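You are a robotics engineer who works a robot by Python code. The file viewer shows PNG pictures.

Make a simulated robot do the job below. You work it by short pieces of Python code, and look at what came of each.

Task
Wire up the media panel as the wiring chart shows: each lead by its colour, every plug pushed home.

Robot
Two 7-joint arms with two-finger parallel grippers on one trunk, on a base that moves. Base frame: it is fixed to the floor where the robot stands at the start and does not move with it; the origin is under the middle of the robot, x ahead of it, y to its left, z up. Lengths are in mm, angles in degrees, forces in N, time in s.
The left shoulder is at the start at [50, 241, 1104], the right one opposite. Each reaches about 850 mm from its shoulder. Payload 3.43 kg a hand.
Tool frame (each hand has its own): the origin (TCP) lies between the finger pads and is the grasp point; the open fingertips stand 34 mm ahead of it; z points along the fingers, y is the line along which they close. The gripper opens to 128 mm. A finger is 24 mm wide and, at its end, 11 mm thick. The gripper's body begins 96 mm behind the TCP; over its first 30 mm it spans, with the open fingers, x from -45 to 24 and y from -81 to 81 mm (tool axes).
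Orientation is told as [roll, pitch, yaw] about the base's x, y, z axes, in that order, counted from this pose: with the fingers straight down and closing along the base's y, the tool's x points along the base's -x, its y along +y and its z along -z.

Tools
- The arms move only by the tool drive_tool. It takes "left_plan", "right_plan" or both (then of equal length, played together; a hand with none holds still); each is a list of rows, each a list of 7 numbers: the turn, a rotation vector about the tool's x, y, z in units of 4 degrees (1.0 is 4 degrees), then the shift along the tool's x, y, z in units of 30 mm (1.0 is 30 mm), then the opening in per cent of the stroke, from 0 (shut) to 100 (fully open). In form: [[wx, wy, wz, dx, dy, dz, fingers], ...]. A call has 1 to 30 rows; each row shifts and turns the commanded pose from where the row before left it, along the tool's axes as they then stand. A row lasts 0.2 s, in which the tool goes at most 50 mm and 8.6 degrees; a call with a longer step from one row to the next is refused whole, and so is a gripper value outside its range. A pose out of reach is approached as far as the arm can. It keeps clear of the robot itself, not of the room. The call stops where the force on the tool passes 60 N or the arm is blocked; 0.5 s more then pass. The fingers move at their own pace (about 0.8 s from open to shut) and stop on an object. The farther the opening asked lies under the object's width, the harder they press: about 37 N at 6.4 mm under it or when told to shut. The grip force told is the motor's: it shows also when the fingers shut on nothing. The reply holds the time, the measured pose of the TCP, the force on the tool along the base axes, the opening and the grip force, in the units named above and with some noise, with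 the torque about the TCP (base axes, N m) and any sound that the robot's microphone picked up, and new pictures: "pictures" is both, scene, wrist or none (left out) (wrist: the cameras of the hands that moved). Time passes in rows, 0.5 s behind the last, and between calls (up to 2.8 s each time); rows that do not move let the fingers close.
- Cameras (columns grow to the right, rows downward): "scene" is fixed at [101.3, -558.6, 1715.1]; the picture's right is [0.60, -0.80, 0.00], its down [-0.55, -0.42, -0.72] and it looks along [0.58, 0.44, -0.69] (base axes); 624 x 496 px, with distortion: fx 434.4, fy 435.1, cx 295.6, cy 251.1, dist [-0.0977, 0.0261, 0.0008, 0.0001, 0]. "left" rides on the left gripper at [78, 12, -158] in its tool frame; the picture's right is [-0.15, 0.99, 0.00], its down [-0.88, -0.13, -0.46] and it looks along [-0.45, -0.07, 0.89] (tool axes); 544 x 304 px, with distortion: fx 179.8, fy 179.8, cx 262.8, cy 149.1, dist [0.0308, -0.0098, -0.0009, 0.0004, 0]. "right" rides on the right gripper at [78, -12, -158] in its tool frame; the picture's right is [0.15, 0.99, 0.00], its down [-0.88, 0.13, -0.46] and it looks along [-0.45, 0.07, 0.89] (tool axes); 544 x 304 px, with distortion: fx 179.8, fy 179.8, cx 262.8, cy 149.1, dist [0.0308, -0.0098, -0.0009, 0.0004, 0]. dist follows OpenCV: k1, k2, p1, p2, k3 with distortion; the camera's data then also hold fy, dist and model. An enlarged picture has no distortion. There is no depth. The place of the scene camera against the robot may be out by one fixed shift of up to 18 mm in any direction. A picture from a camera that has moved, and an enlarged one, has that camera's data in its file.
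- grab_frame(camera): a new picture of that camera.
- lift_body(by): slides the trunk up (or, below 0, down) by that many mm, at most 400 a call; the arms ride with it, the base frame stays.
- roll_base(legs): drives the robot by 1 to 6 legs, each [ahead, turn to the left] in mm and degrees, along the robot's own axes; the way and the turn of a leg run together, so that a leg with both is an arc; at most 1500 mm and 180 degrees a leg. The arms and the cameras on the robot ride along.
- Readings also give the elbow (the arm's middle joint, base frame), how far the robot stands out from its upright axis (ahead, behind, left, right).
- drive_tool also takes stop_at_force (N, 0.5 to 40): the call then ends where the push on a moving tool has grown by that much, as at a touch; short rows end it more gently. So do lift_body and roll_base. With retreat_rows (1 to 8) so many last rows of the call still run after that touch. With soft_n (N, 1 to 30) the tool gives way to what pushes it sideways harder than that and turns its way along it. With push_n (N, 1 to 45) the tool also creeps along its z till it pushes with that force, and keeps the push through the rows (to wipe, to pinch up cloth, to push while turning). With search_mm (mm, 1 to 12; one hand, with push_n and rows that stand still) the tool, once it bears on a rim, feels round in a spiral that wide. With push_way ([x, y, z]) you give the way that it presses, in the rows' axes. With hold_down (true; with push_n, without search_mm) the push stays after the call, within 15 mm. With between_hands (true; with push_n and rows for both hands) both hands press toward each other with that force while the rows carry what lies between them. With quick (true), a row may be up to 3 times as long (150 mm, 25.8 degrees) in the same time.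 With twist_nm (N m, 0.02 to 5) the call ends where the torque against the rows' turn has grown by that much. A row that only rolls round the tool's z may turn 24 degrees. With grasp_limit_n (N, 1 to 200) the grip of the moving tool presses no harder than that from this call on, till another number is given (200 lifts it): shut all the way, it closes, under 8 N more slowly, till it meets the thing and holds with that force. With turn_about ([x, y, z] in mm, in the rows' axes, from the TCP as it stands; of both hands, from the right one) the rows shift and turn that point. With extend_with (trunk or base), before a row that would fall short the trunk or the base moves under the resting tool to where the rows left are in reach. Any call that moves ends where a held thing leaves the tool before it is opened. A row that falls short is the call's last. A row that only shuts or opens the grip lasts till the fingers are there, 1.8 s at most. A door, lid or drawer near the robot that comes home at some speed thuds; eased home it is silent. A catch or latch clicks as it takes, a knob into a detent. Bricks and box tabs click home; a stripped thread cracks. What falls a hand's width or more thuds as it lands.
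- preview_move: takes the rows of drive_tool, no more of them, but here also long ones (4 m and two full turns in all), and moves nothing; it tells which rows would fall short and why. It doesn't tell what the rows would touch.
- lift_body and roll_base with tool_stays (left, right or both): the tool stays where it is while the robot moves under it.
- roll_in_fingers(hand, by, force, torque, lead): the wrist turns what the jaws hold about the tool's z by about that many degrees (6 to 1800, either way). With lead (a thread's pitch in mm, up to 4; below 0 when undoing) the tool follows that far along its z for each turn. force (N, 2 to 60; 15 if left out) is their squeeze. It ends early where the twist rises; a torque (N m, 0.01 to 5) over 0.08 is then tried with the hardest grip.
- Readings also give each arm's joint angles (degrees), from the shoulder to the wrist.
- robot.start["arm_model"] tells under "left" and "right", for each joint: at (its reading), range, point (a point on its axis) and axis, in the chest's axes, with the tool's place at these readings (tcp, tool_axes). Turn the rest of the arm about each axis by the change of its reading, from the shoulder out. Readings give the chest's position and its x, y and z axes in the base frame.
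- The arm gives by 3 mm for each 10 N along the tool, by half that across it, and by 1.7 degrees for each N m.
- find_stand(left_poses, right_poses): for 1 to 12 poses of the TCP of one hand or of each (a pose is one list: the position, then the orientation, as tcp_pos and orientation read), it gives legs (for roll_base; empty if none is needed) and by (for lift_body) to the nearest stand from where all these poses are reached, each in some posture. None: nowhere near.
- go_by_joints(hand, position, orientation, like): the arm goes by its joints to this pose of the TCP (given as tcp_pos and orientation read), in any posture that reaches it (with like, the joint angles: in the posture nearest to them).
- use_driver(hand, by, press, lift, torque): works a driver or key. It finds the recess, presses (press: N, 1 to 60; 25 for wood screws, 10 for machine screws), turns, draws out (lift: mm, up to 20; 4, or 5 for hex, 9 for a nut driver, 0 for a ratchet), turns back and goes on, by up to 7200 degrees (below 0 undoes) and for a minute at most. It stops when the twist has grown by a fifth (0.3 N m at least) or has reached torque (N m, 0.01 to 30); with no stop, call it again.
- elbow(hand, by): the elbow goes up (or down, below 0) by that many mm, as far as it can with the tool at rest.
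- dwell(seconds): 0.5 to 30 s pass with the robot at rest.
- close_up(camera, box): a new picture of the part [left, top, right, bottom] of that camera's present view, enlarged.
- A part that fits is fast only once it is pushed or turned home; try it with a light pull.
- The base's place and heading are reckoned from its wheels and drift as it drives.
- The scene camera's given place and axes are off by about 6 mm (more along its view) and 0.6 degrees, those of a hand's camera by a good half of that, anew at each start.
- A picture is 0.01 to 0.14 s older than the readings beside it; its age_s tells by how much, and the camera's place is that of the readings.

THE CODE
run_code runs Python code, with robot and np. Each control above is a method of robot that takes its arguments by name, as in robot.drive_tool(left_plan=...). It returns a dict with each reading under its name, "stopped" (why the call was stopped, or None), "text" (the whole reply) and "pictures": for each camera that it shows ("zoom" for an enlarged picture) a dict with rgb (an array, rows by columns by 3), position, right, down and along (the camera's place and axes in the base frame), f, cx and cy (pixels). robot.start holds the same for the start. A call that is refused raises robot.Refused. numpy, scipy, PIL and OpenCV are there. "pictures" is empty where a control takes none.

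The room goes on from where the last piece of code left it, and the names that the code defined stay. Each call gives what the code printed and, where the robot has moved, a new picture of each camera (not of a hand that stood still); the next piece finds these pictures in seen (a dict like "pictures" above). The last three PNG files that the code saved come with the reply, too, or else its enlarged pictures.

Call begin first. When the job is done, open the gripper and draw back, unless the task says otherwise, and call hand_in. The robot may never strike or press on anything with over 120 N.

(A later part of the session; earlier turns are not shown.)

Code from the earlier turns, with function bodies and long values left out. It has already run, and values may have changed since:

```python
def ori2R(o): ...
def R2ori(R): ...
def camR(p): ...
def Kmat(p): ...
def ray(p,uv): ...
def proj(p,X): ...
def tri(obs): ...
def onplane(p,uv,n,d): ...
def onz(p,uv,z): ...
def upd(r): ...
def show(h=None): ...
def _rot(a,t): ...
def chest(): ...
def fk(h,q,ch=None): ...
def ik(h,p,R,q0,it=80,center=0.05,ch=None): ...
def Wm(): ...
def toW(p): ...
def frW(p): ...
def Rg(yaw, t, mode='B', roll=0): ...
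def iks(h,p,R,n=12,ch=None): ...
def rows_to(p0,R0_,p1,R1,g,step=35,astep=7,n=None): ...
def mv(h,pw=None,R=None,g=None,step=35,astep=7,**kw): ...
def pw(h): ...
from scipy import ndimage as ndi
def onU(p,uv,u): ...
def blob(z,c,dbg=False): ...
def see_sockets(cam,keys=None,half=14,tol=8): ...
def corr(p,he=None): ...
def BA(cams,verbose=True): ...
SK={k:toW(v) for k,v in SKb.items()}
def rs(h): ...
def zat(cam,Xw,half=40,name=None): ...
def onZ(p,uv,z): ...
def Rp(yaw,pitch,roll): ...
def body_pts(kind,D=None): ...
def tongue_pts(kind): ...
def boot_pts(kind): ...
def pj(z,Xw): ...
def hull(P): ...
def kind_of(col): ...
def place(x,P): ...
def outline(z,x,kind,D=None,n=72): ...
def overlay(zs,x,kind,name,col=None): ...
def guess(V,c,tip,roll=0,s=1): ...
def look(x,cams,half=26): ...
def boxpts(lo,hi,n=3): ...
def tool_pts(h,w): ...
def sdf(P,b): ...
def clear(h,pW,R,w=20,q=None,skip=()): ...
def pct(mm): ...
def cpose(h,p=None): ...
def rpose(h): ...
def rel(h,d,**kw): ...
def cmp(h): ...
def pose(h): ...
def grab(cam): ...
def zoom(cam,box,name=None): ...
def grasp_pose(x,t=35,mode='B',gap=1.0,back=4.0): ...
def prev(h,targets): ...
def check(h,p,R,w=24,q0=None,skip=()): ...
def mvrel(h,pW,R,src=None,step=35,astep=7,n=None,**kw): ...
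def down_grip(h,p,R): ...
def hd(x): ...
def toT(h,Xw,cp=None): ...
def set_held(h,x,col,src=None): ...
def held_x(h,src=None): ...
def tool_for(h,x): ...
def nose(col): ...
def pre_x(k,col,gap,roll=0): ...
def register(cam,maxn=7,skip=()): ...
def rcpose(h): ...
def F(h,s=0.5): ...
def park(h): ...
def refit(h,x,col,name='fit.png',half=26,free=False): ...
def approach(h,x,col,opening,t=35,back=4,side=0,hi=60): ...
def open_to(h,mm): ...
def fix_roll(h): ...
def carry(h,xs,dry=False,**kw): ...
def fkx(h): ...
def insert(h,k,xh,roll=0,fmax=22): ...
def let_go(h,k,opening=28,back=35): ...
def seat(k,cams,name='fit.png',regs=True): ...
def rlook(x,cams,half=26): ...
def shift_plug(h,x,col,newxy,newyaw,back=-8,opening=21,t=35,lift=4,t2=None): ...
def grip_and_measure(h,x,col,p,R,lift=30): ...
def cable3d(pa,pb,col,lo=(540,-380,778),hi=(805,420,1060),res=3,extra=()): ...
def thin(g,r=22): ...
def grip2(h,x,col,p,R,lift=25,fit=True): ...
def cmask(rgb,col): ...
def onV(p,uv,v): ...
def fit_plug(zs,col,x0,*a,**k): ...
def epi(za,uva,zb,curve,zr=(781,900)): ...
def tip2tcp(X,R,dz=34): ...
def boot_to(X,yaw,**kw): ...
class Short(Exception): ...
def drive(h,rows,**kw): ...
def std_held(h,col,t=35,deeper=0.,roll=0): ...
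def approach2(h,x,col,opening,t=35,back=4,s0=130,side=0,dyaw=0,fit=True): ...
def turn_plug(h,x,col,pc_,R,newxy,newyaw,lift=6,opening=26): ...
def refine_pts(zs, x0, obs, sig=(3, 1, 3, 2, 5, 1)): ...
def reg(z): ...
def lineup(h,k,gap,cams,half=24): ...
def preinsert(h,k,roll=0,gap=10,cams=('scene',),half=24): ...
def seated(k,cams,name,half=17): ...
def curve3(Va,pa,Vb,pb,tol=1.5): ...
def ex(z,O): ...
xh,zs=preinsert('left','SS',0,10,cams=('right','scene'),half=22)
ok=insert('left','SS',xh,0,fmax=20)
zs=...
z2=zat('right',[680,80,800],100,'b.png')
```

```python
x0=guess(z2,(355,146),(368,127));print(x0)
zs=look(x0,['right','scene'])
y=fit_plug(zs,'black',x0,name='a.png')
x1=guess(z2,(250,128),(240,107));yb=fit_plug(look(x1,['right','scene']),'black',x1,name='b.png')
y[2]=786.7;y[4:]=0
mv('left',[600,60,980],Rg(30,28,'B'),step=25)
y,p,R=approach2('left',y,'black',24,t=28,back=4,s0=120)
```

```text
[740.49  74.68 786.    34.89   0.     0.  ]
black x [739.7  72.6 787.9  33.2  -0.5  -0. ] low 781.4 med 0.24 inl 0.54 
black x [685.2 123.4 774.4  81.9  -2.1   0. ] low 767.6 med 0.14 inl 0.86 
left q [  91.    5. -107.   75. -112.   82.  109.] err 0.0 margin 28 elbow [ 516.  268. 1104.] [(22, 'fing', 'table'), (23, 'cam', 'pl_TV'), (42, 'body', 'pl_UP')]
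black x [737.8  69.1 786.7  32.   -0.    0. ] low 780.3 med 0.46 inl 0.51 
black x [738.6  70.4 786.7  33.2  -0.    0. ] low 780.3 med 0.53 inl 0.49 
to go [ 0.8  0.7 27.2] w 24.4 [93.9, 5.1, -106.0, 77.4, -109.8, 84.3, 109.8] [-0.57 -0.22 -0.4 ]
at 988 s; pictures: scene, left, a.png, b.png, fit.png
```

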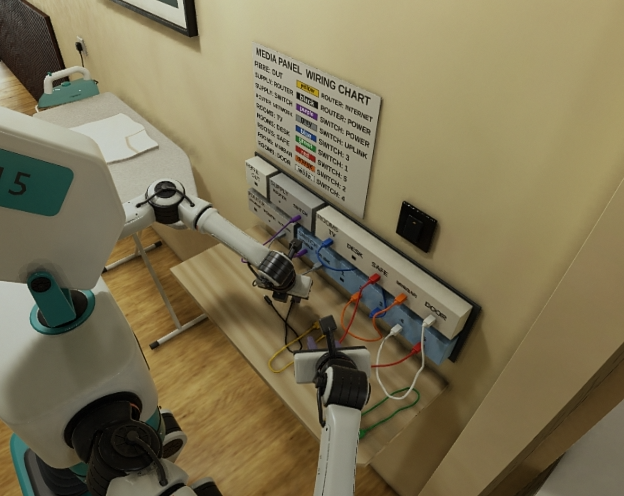

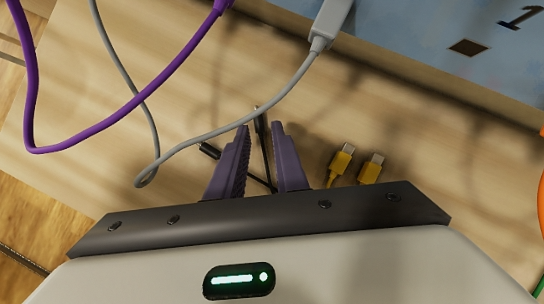

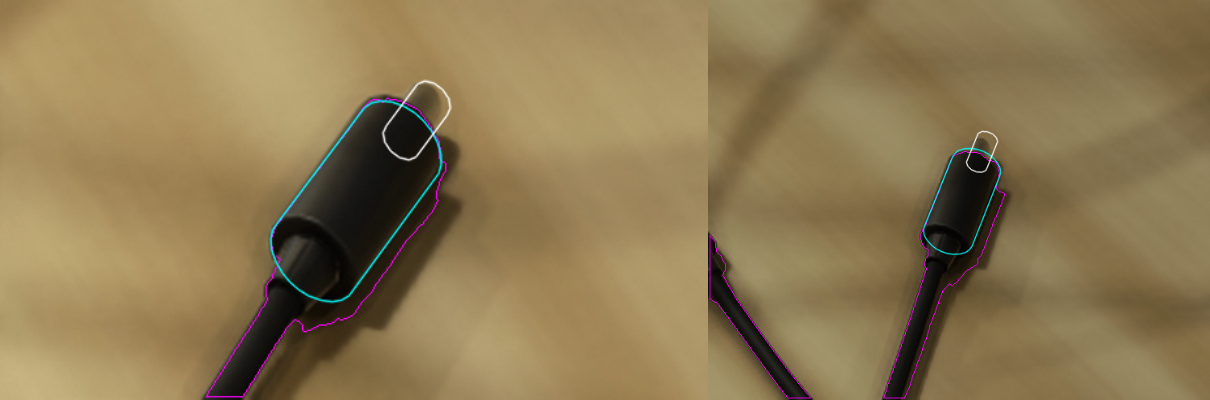

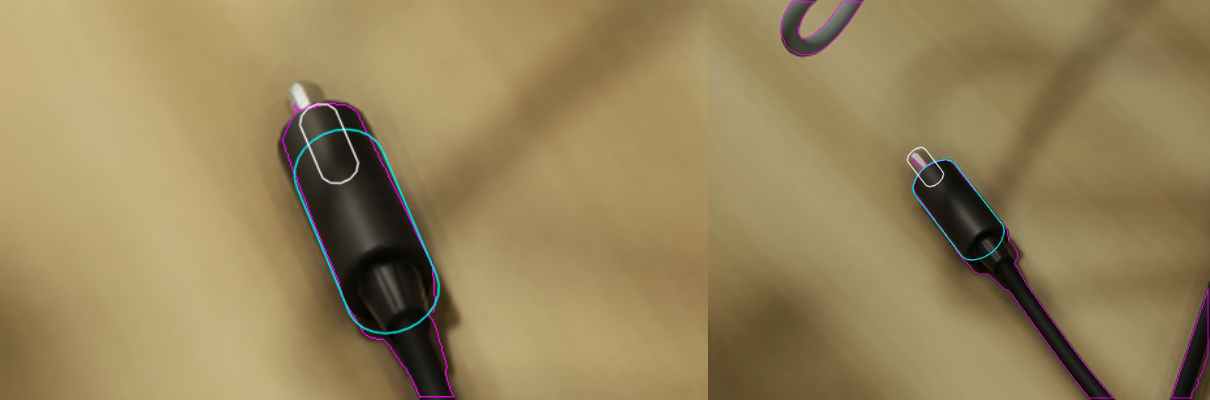

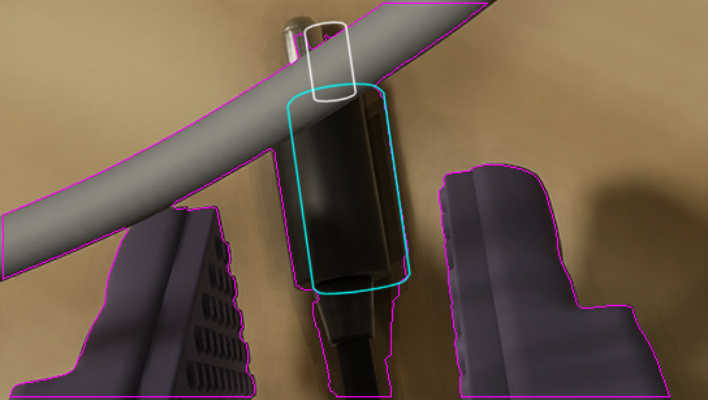

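```python
z=zat('left',y[:3],26);s=.7675
for q in [(330,200),(360,200),(385,200),(395,250),(290,200),(200,170),(500,250),(600,300),(100,100)]: print(q,z['rgb'][int(q[1]*s),int(q[0]*s)])
_cm3=cmask
def cmask(rgb,col):
    if col=='black':
        f=ndi.gaussian_filter(rgb.astype(float),(0.8,0.8,0));mx=f.max(2)
        m=(mx<.62*np.median(mx))&((f[...,0]-f[...,2])<.30*f[...,0]+5)&(f[...,2]<=f[...,1]+2)
        return ndi.binary_fill_holes(ndi.binary_closing(ndi.binary_opening(m,iterations=1),iterations=2))
    return _cm3(rgb,col)
y2=refine_pts([z],y,[(0,(21.65,0,0),(300,20)),(0,(-22,0,0),(352,340))],sig=(5,5,.01,5,.01,.01));print(y2)
overlay([z],y2,'round','a.png',col='black')
```

```text
(330, 200) [50 46 40]
(360, 200) [21 19 16]
(385, 200) [33 25 12]
(395, 250) [23 16  6]
(290, 200) [42 37 28]
(200, 170) [134 132 121]
(500, 250) [67 56 65]
(600, 300) [93 74 47]
(100, 100) [191 166 121]
moved [ 1.   4.6 -0.   1.  -0.   0. ] res [-0.  -0.4  0.   0.5]
[739.61  75.   786.7   34.16  -0.     0.  ]
at 988 s; pictures: a.png
```

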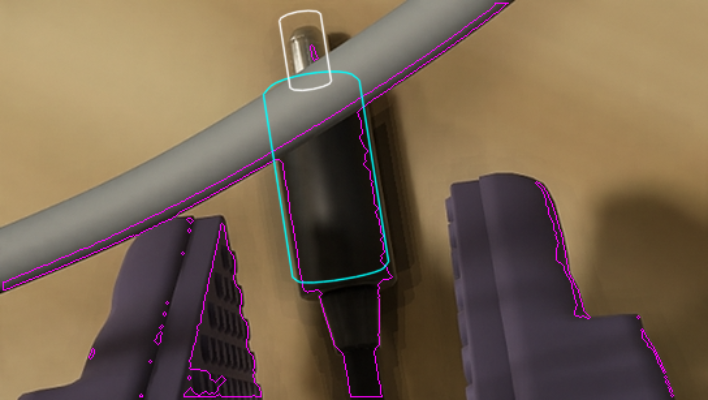

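```python
y2=refine_pts([z],y,[(0,(21.3,0,0),(307,28)),(0,(-21,0,0),(360,350))],sig=(5,5,.01,5,.01,.01));print(y2)
overlay([z],y2,'round','a.png',col='black')
y2,p,R=approach2('left',y2,'black',24,t=28,back=4,s0=45,fit=False)
```

```text
moved [0.1 3.  0.  1.3 0.  0. ] res [ 0.   0.4 -0.  -0.4]
[738.67  73.41 786.7   34.42  -0.     0.  ]
left q [  91.    5. -107.   74. -112.   83.  110.] err 0.0 margin 28 elbow [ 516.  267. 1105.] [(22, 'fing', 'table'), (25, 'cam', 'pl_TV'), (41, 'body', 'pl_UP')]
to go [ 0.9 -1.8 27.3] w 24.4 [93.7, 4.5, -105.7, 75.8, -109.4, 85.2, 110.7] [ 0.37  0.18 -0.1 ]
at 989 s; pictures: scene, a.png, fit.png
```

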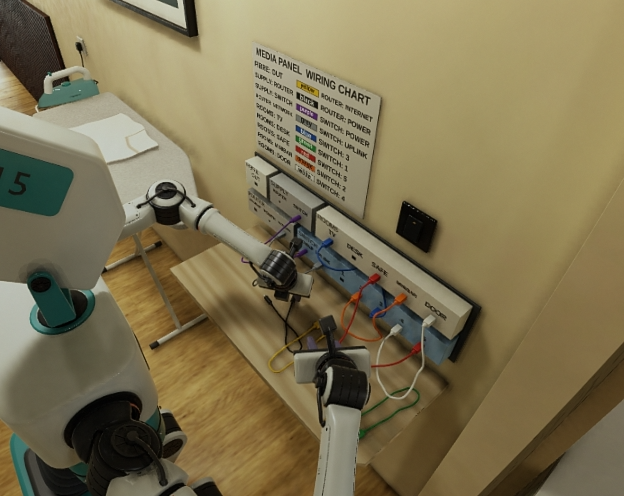

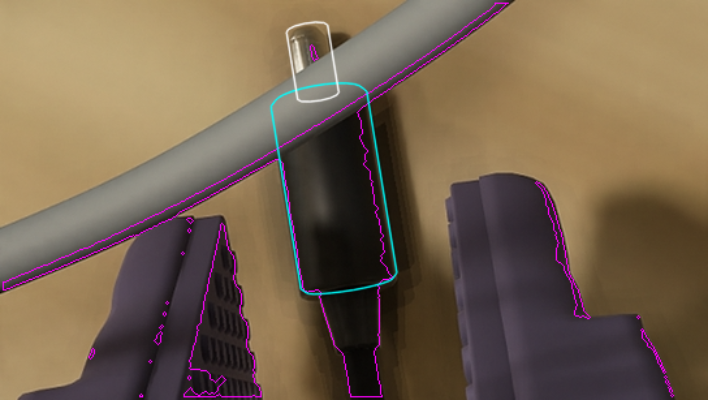

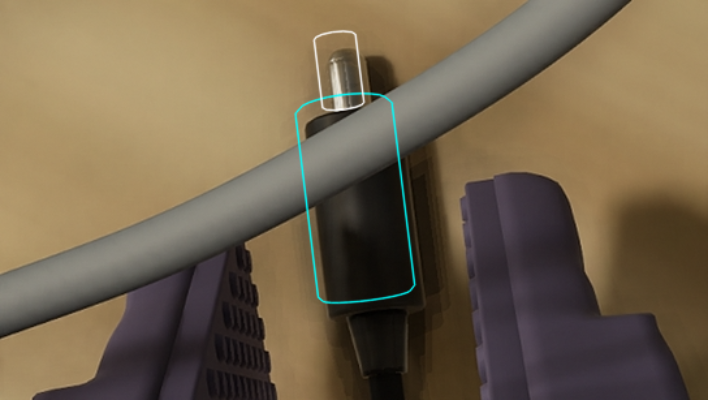

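```python
d=hd(y2);sh=-1.3*d[0]-0.7*d[1];y2[:3]+=sh;p=p+sh
xx=grip2('left',y2,'black',p,R,lift=8,fit=False)
rel('left',-d[0]*45+[0,0,12],step=10,stop_at_force=3)
xh=held_x('left',rcpose('left'));zs=look(xh,['left','right']);overlay(zs,xh,'round','a.png')
```

```text
STOP stopped in row 8 (left hand): the force on the tool changed by as much as was asked; the commanded pose now lies on the row's line, as far along as the tool got
touch at [ 1.84  0.57 -1.89] [0.4, 0.5, 0.5]
grip 11.5 37.3 [0.1, 1.2, 0.2]
in hand [ 0.92  0.07 34.3 ] axis [ 0.89 -0.    0.46]
at 998 s; pictures: scene, left, held.png, a.png
```

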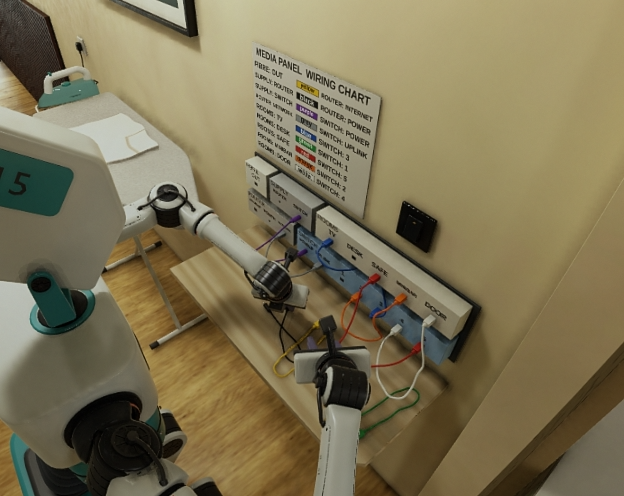

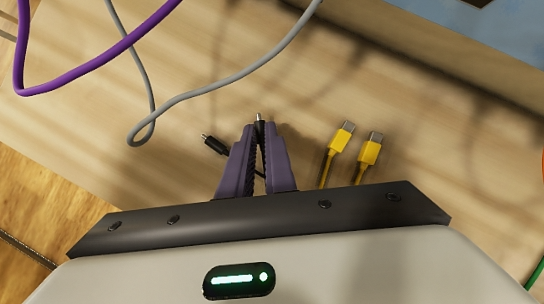

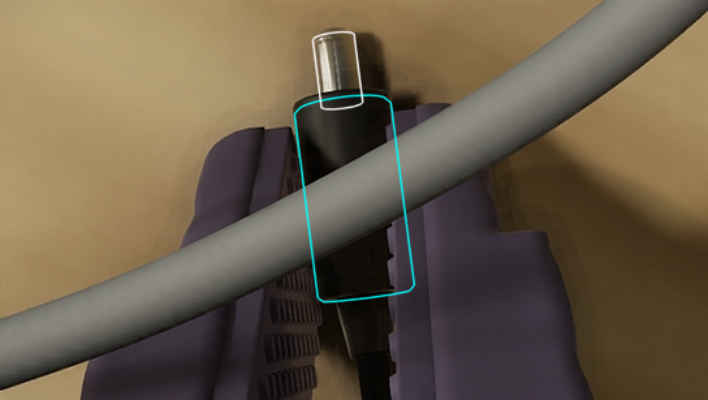

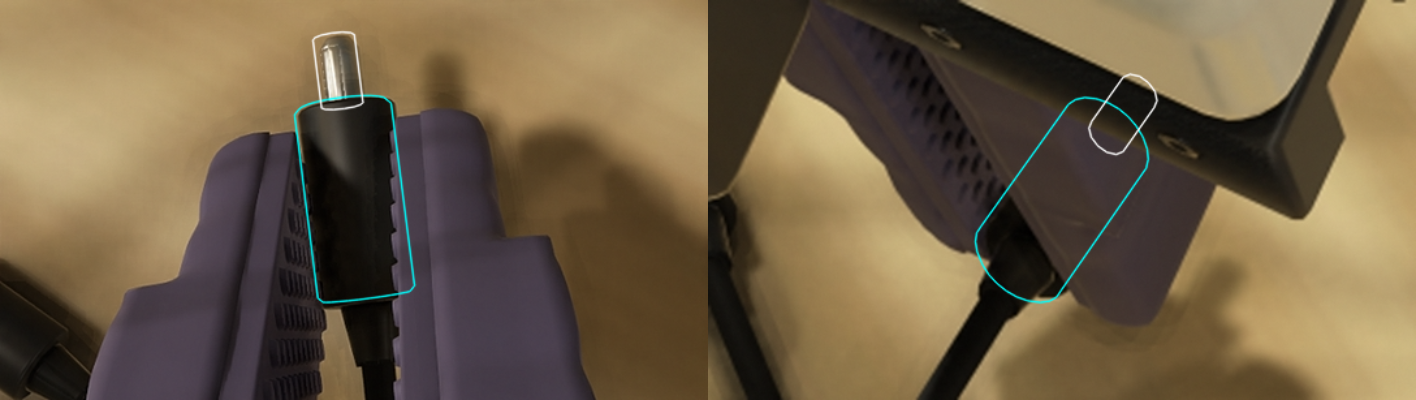

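```python
carry('left',[np.r_[630,70,825,34,0,0],np.r_[590,140,835,40,0,0],np.r_[590,240,850,45,0,0]],step=15,stop_at_force=3)
z3=zat('scene',[630,80,800],190,'c.png')
```

```text
left q [ 102.    8. -110.  101. -104.   87.  129.] err 0.0 margin 28 elbow [ 511.  284. 1161.] [(60, 'fing', 'table'), (121, 'cam', 'pl_TV'), (124, 'body', 'table')]
left q [ 106.   19. -111.  116. -102.   90.  139.] err 0.0 margin 25 elbow [ 499.  341. 1178.] [(70, 'fing', 'table'), (134, 'body', 'table'), (159, 'cam', 'pl_SS')]
left q [ 106.   38. -110.  125. -106.   93.  133.] err 0.0 margin 19 elbow [ 459.  438. 1166.] [(85, 'fing', 'table'), (149, 'body', 'table'), (157, 'body', 'pl_SS')]
every row is in reach
left [589.9 240.1 851.3  45.3  -0.1   0.1] [0.17 0.14 0.  ] 11.3 [101.0, 39.3, -105.4, 124.3, -108.1, 96.9, 131.7]
at 1010 s; pictures: scene, left, c.png
```

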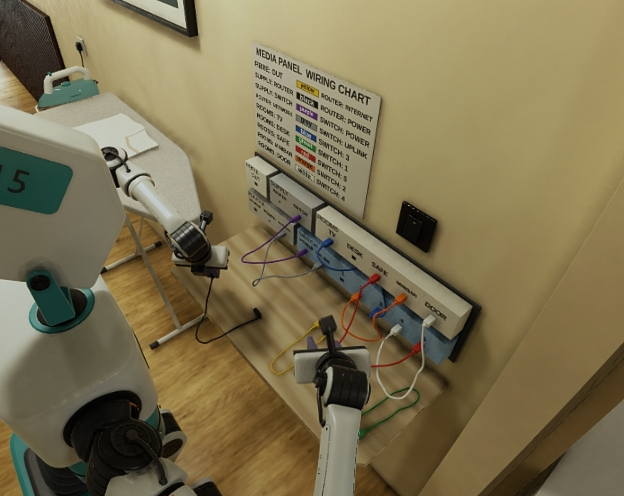

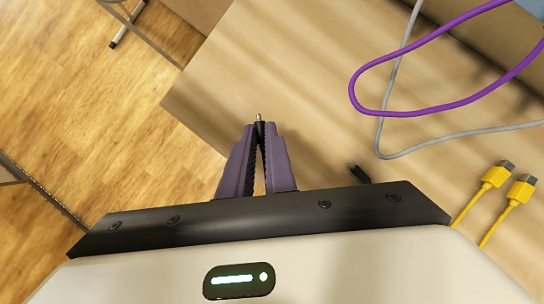

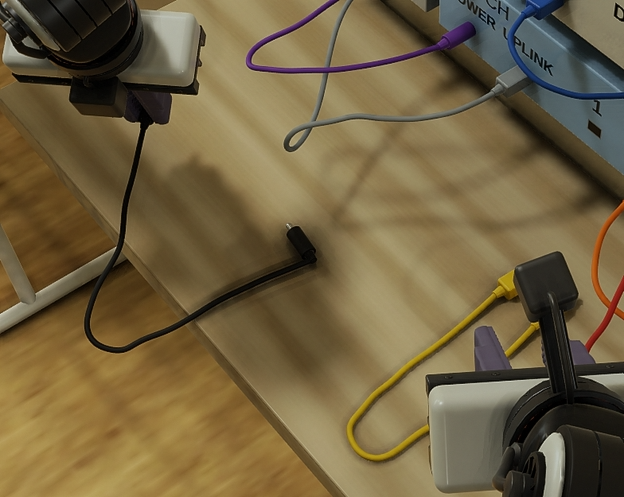

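```python
carry('left',[np.r_[600,200,950,30,10,0],np.r_[620,130,1100,10,25,0],np.r_[640,120,1230,0,30,0],np.r_[640,300,1240,0,30,0],np.r_[765,330,1230,0,30,0]],step=14,astep=5)
mv('right',[640,-20,960],Rg(70,70,'B'),step=25)
robot.dwell(seconds=3)
z3=zat('scene',[715,330,850],90,'c.png');z2=zat('right',[715,330,850],90,'b.png')
```

```text
left q [ 123.   31. -111.  129. -100.   93.  126.] err 0.0 margin 15 elbow [ 446.  404. 1253.] [(171, 'fing', 'pl_SS'), (179, 'fing', 'pl_NET'), (181, 'fing', 'table')]
left q [ 137.   28. -100.  127.  -99.   93.  107.] err 0.0 margin 17 elbow [ 407.  389. 1313.] [(198, 'fing', 'pl_SS'), (203, 'fing', 'panel'), (212, 'fing', 'pl_TV')]
left q [140.  33. -88. 114. -97.  92.  82.] err 0.0 margin 23 elbow [ 385.  414. 1317.] [(223, 'fing', 'wall'), (252, 'fing', 'panel'), (273, 'fing', 'pl_SS')]
left q [132.  64. -77. 119. -97.  94.  55.] err 0.0 margin 21 elbow [ 327.  535. 1215.] [(223, 'fing', 'wall'), (258, 'fing', 'panel'), (282, 'body', 'wall')]
left q [ 122.   58.  -81.   99. -107.   81.   42.] err 0.0 margin 34 elbow [ 367.  516. 1208.] [(98, 'fing', 'wall'), (157, 'body', 'wall'), (173, 'fing', 'panel')]
every row is in reach
left [ 766.2  329.7 1229.6    0.    30.     0.2] [ 0.38 -0.84  0.3 ] 11.3 [127.1, 57.5, -87.4, 97.8, -104.6, 78.2, 42.7]
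at 1029 s; pictures: scene, right, left, c.png, b.png
```

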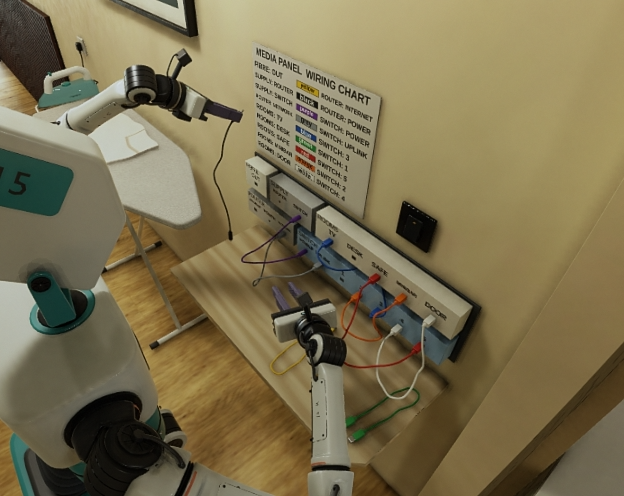

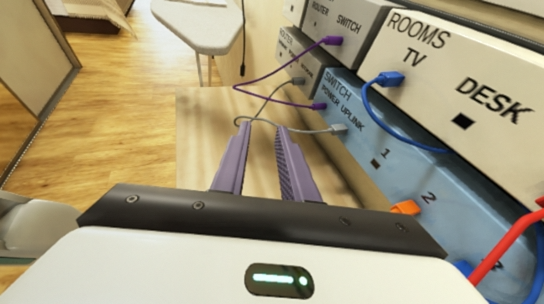

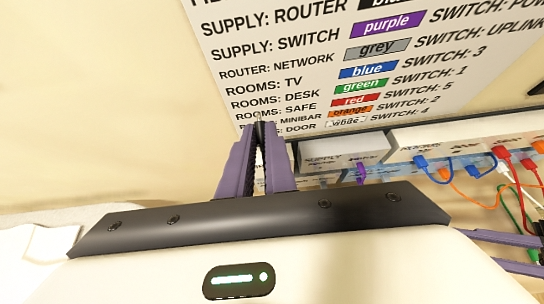

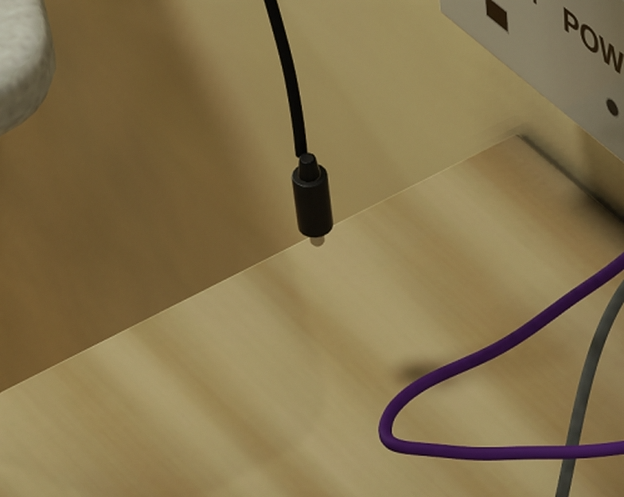

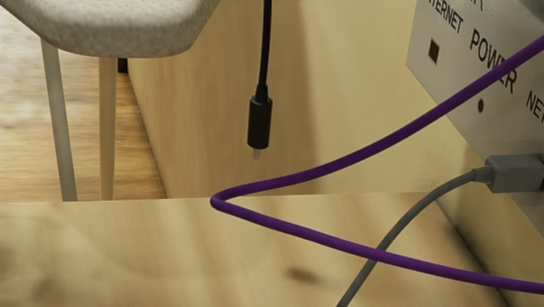

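```python
X,e=tri([(z3,(317,245)),(z2,(256,160))]);tip=toW(X);print(tip,e)
b=held_x('left')[:3]+[728-tip[0],335-tip[1],0];dz=tip[2]-780.3
d=np.array([-1.,0,0])
P=[np.r_[b+[0,0,-dz+12],0,30,0],np.r_[b+[0,0,-dz],0,30,0],np.r_[b+[0,0,-dz-5]+d*18,0,30,0],np.r_[b+[0,0,-dz-20]+d*38,0,30,0],np.r_[b+[0,0,-dz-50]+d*70,0,30,0]]
carry('left',P,step=6,astep=3)
carry('left',[np.r_[640,335,1040,0,25,0],np.r_[610,315,960,0,10,0]],step=10,astep=3)
z3=zat('scene',[650,320,830],130,'c.png')
```

```text
[710.08 327.11 850.33] [6.07, 6.07]
left q [ 115.   61.  -81.  102. -112.   75.   44.] err 0.0 margin 40 elbow [ 365.  525. 1177.] [(79, 'fing', 'wall'), (112, 'fing', 'panel'), (139, 'body', 'wall')]
left q [ 112.   62.  -81.  104. -113.   74.   45.] err 0.0 margin 40 elbow [ 364.  528. 1170.] [(79, 'fing', 'wall'), (102, 'fing', 'panel'), (139, 'body', 'wall')]
left q [ 112.   64.  -80.  108. -113.   75.   47.] err 0.0 margin 36 elbow [ 354.  535. 1165.] [(97, 'fing', 'wall'), (108, 'fing', 'panel'), (157, 'body', 'wall')]
left q [ 110.   68.  -78.  114. -114.   76.   49.] err 0.0 margin 30 elbow [ 340.  544. 1155.] [(113, 'fing', 'panel'), (117, 'fing', 'wall'), (177, 'body', 'wall')]
left q [ 105.   74.  -75.  123. -116.   76.   53.] err 0.0 margin 21 elbow [ 316.  557. 1137.] [(124, 'fing', 'panel'), (149, 'fing', 'wall'), (200, 'body', 'panel')]
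every row is in reach
left [ 714.1  337.8 1109.7   -0.2   30.2    0. ] [-0.09  0.9  -0.3 ] 11.3 [116.8, 74.3, -88.7, 123.5, -114.7, 72.5, 54.1]
left q [  98.   85.  -73.  139. -115.   77.   59.] err 0.0 margin 5 elbow [ 263.  574. 1117.] [(170, 'fing', 'board'), (182, 'fing', 'panel'), (199, 'body', 'board')]
left q [  93.   79.  -76.  139. -110.   83.   61.] err 0.0 margin 5 elbow [ 291.  567. 1114.] [(123, 'fing', 'board'), (160, 'body', 'board'), (191, 'fing', 'table')]
every row is in reach
left [610.2 315.9 960.5   0.    9.9   0.2] [-0.66 -0.75  0.8 ] 11.3 [110.1, 79.5, -94.8, 138.6, -109.6, 79.3, 62.7]
at 1046 s; pictures: scene, left, c.png
```

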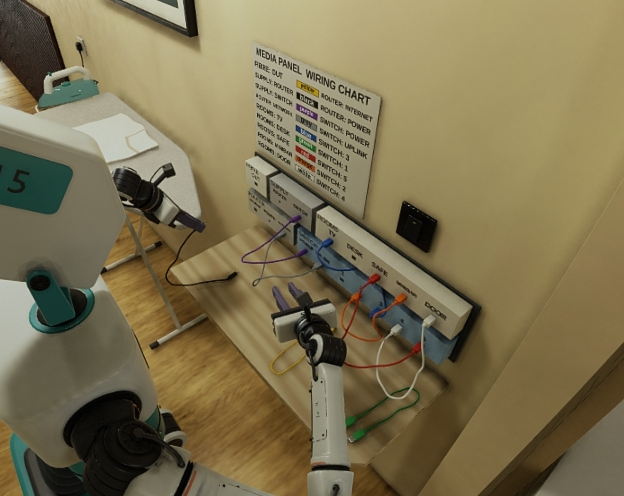

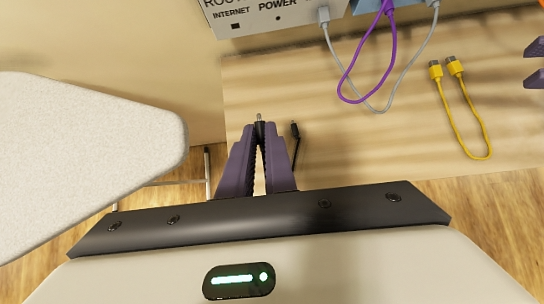

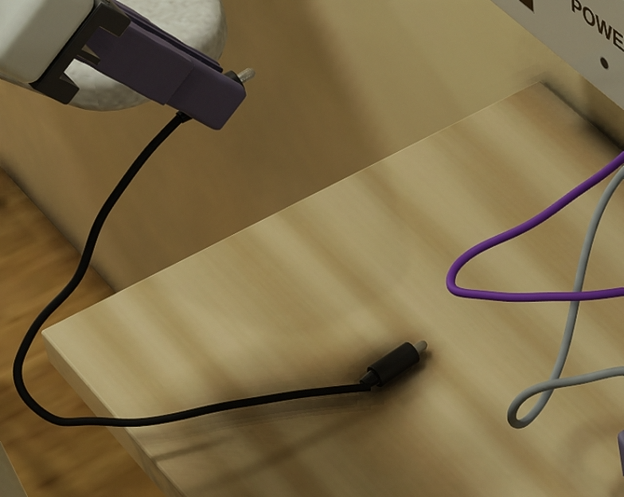

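```python
carry('left',[np.r_[680,295,925,0,0,0],np.r_[750,273,906,0,0,0]],step=12,astep=4,stop_at_force=4)
p_=[670,40,990];R_=Rg(70,68,'B');check('right',p_,R_,28);mv('right',p_,R_,step=20)
xh,zs=preinsert('left','RP',0,10,cams=('right','scene'),half=22)
```

```text
left q [  99.   63.  -89.  117. -106.   80.   57.] err 0.0 margin 27 elbow [ 370.  531. 1132.] [(119, 'fing', 'pl_NET'), (123, 'fing', 'board'), (131, 'fing', 'panel')]
left q [  96.   52.  -91.  100. -108.   75.   53.] err 0.0 margin 40 elbow [ 419.  493. 1129.] [(50, 'fing', 'pl_NET'), (61, 'fing', 'panel'), (66, 'cam', 'panel')]
every row is in reach
left [749.9 273.  906.5   0.1   0.1   0.2] [ 0.31 -0.04 -0.2 ] 11.3 [104.1, 51.2, -101.5, 100.6, -103.9, 71.0, 54.5]
right q [ 67.  38. -65. 103. -85.  38. -22.] err 0.0 margin 41 elbow [ 418. -400. 1015.] [(71, 'fing', 'pl_TV'), (76, 'body', 'pl_SAFE'), (90, 'body', 'pl_TV')]
left q [  96.   48.  -92.   93. -106.   74.   50.] err 0.0 margin 41 elbow [ 433.  478. 1131.] [(33, 'fing', 'panel'), (41, 'fing', 'pl_NET'), (47, 'cam', 'panel')]
reg left ['SR', 'OUT', 'RP', 'INT'] [-0.22  1.78  0.8   0.03 -0.05  0.01] res 0.05
reg right ['DESK', 'SR', 'RP', 'OUT'] [-0.77  0.52  0.16  0.03 -0.06 -0.01] res 0.05
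held rel [-11.1   1.2  -1.1  -0.4  -0.3  -0.2] F [ 0.32  0.11 -0.33]
at 1059 s; pictures: scene, right, left, fit.png
```

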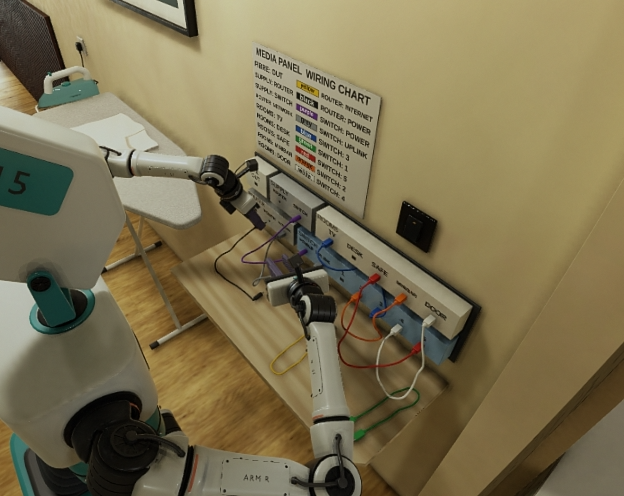

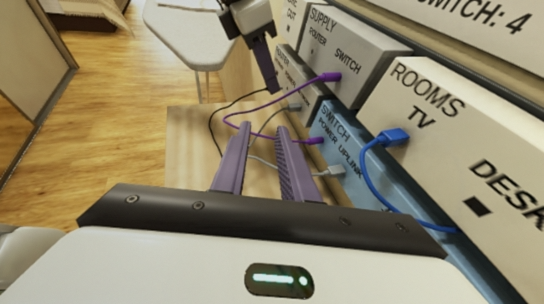

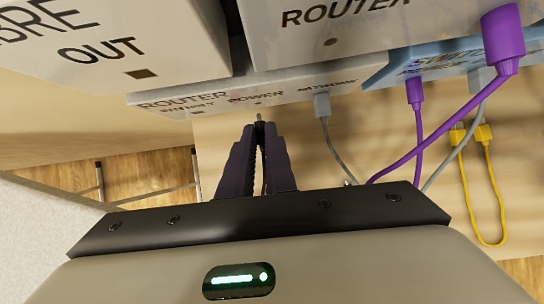

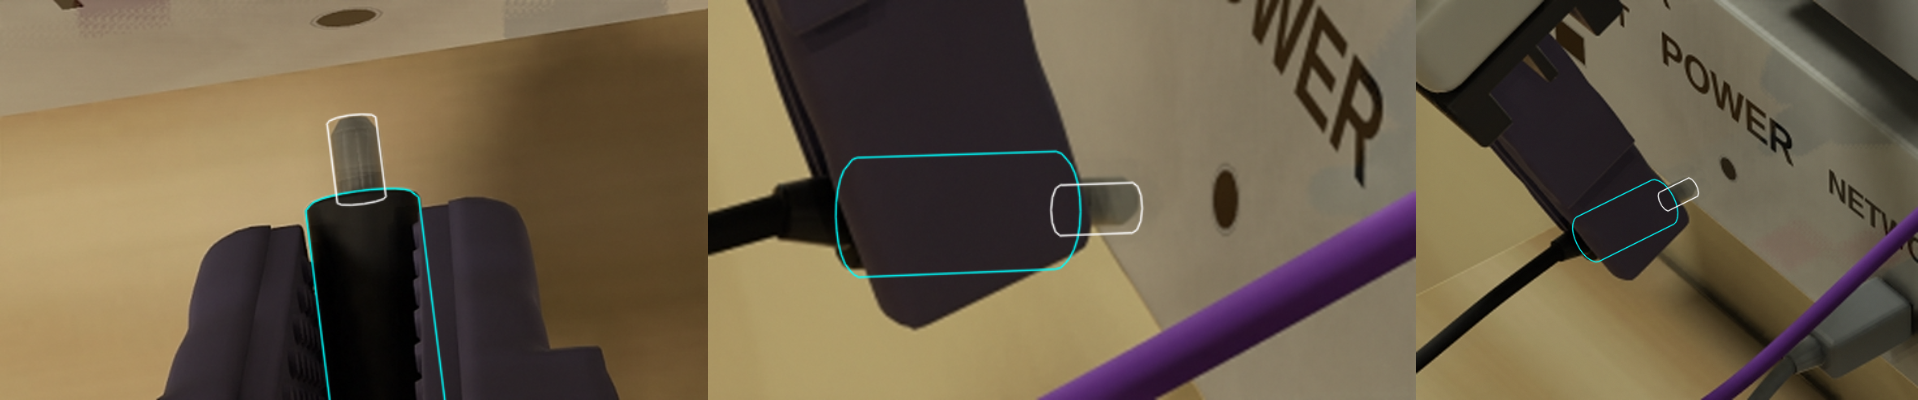

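```python
for z in zs: print('socket px',proj(z,frW(SK['RP']))[0]*400/z['rgb'].shape[0])
ok=insert('left','RP',xh+[0,0,.6,0,0,0],0,fmax=20)
if ok:
    let_go('left','RP',opening=26,back=35)
    register('left');register('right');x,zs=seated('RP',['left','right'],'a.png')
z3=zat('scene',[650,200,830],130,'c.png')
```

```text
socket px [346.7   17.51]
socket px [518.02 199.53]
socket px [312.31 168.72]
[(-1.9, -0.1, -0.0, 0.1), (-0.5, -0.2, 0.2, 0.4), (0.8, 0.4, 1.7, -0.2), (1.7, 1.6, 1.2, 0.3), (2.7, 3.1, 2.5, -0.7), (4.0, 5.1, 1.5, 0.8), (4.8, 7.9, 1.2, -0.2), (4.8, 9.6, 1.4, -0.1), (9.3, 7.5, 1.7, 0.6), (9.2, 8.8, 0.4, -0.3), (9.2, 14.8, 1.6, 1.6), (10.2, 18.6, 0.7, 0.1), (10.3, 23.6, 1.5, 1.2)]
home [10.26  1.16 -0.09] 11.3
eased to [-4.61 -0.3  -0.91]
reg left ['SR', 'OUT', 'INT', 'S1'] [-0.49  0.3   0.32 -0.04 -0.02  0.03] res 0.04
reg right ['DESK', 'SR', 'OUT'] [-0.45  0.24 -0.65 -0.04  0.04  0.01] res 0.03
at 1081 s; pictures: scene, left, a.png, c.png
```

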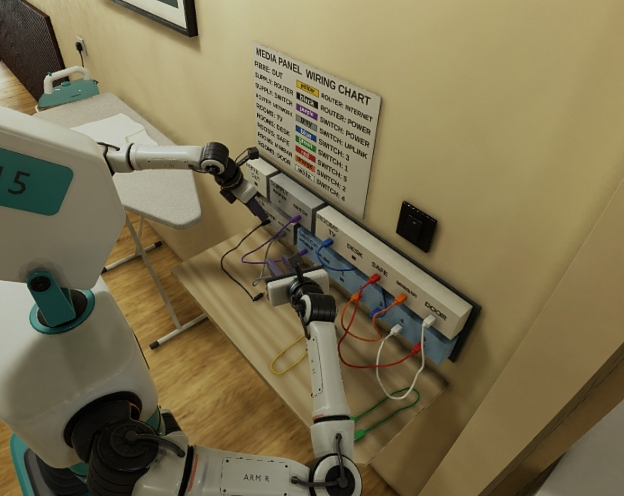

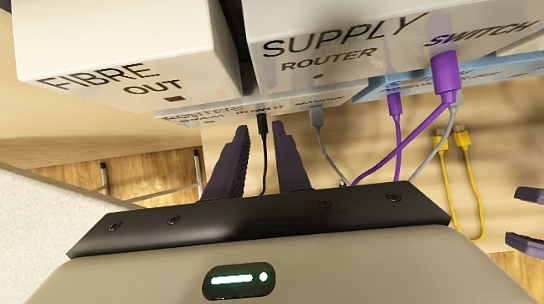

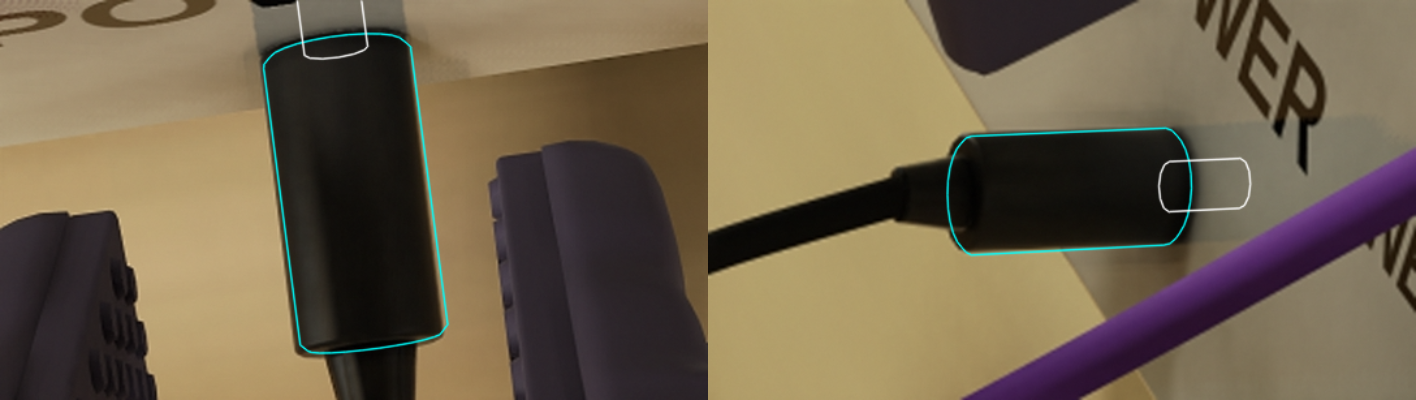

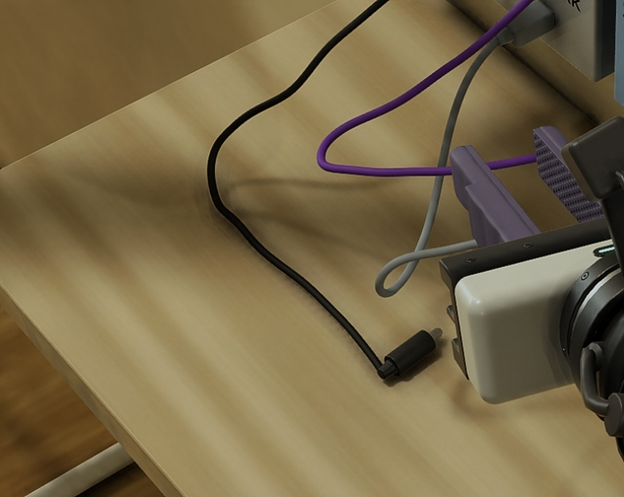

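```python
mv('right',[600,-150,960],Rg(70,60,'B'),step=25)
rel('left',[-90,0,50],step=20)
mv('left',[580,170,950],Rg(0,25,'B'),step=25)
x0=guess(z3,(408,353),(440,331));print(x0)
zs=look(x0,['left','scene'])
y=fit_plug(zs,'black',x0,name='a.png')
```

```text
[665.66 141.24 786.     4.01   0.     0.  ]
black x [666.2 140.2 786.7   5.7   1.4   0. ] low 780.0 med 0.17 inl 0.64
at 1087 s; pictures: scene, right, left, a.png
```

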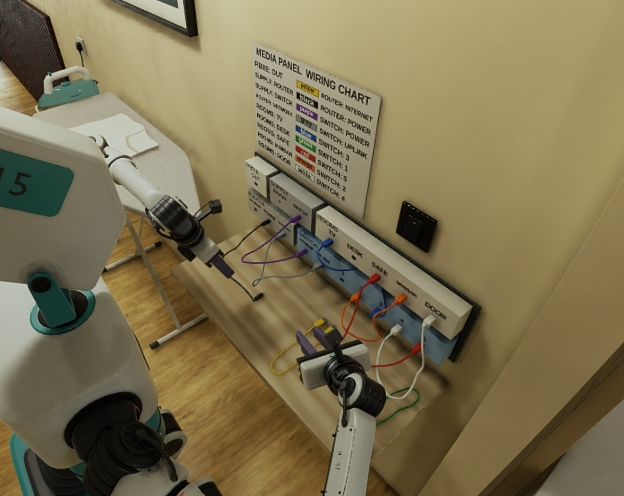

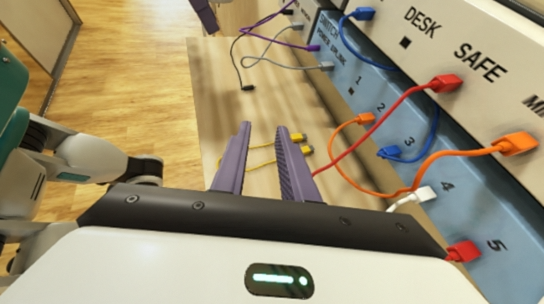

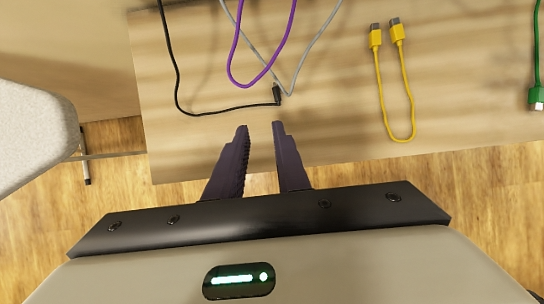

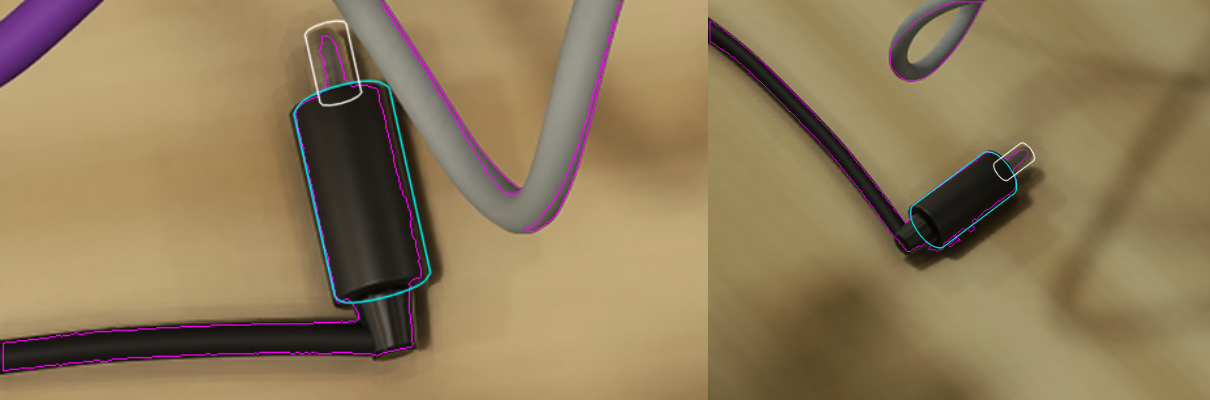

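```python
y[2]=786.7;y[4:]=0
y,p,R=approach2('left',y,'black',24,t=28,back=4,s0=120)
```

```text
left q [  88.   34. -103.  113. -126.   78.   94.] err 0.0 margin 31 elbow [ 480.  415. 1092.] [(22, 'fing', 'table'), (86, 'body', 'table'), (101, 'cam', 'pl_SS')]
  !! off target by 3.5 mm 0.4 deg [105.6, 33.9, -100.4, 124.5, -107.7, 85.6, 99.8]
black x [666.6 139.3 786.7   6.8  -0.   -0. ] low 780.3 med 0.14 inl 0.73 
black x [663.7 139.6 786.7   5.9  -0.   -0. ] low 780.3 med 0.18 inl 0.61 
to go [-2.9 -0.7 26.3] w 24.4 [95.7, 32.5, -107.2, 115.7, -120.5, 77.7, 98.4] [-0.09 -0.53  0.8 ]
at 1090 s; pictures: scene, left, fit.png
```

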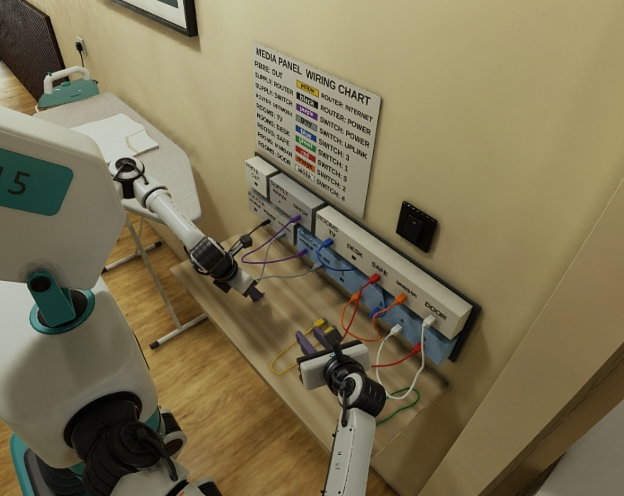

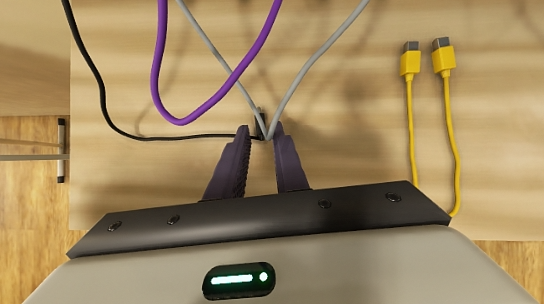

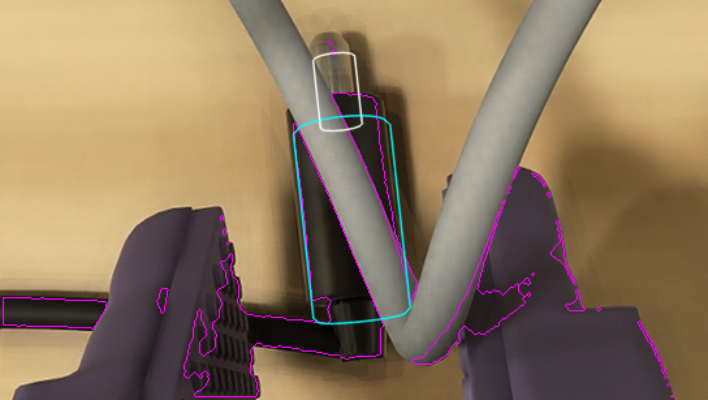

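```python
d=hd(y);sh=2.6*d[0];y[:3]+=sh;p=p+sh
xx=grip2('left',y,'black',p,R,lift=6,fit=False)
rel('left',[-55,0,10],step=10,stop_at_force=3)
xh=held_x('left',rcpose('left'));zs=look(xh,['left','right','scene']);overlay(zs,xh,'round','a.png')
```

```text
STOP stopped in row 5 (left hand): the force on the tool changed by as much as was asked; the commanded pose now lies on the row's line, as far along as the tool got
touch at [0.74 0.32 3.02] [-0.2, 0.1, 1.6]
at 1096 s; pictures: scene, left, a.png
```

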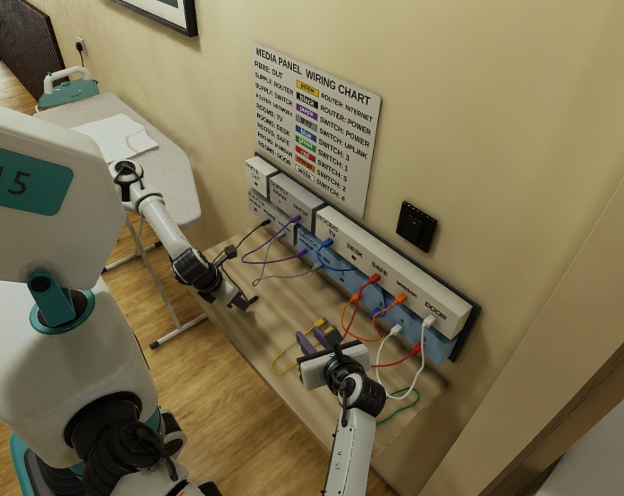

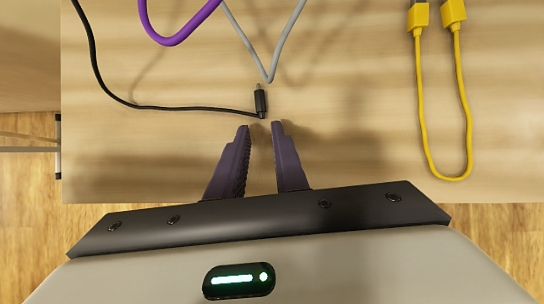

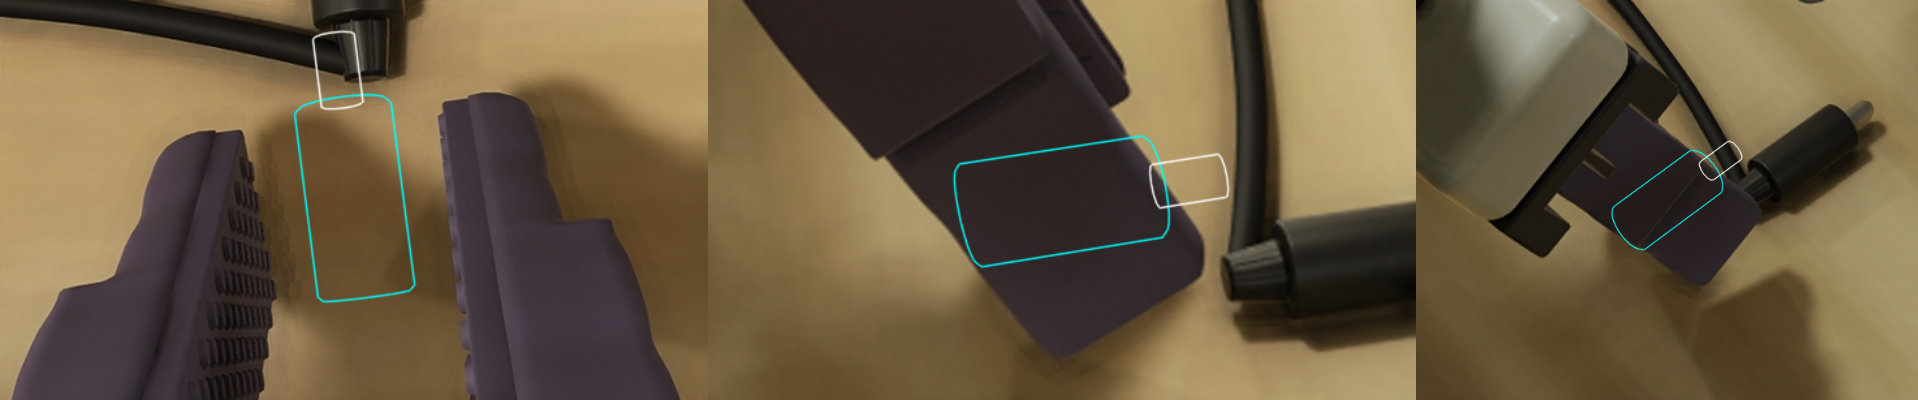

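```python
y=fit_plug(look(y-[8,0,0,0,0,0],['left','right','scene']),'black',y-[8,0,0,0,0,0],name='a.png')
y[2]=786.7;y[4:]=0
rel('left',[0,0,25])
y,p,R=approach2('left',y,'black',29,t=28,back=3,s0=45,dyaw=-18,fit=False)
```

```text
black x [649.  143.  784.6   5.5  -0.4  -0. ] low 778.1 med 0.23 inl 0.71 
left q [  82.   43.  -97.  119. -128.   73.   73.] err 0.0 margin 25 elbow [ 450.  459. 1068.] [(22, 'fing', 'table'), (86, 'body', 'table'), (116, 'cam', 'pl_SS')]
to go [ 1.  -0.8 26.4] w 29.5 [97.2, 42.5, -108.8, 122.8, -121.3, 67.8, 78.7] [1.05 0.84 0.5 ]
at 1098 s; pictures: scene, left, a.png, fit.png
```

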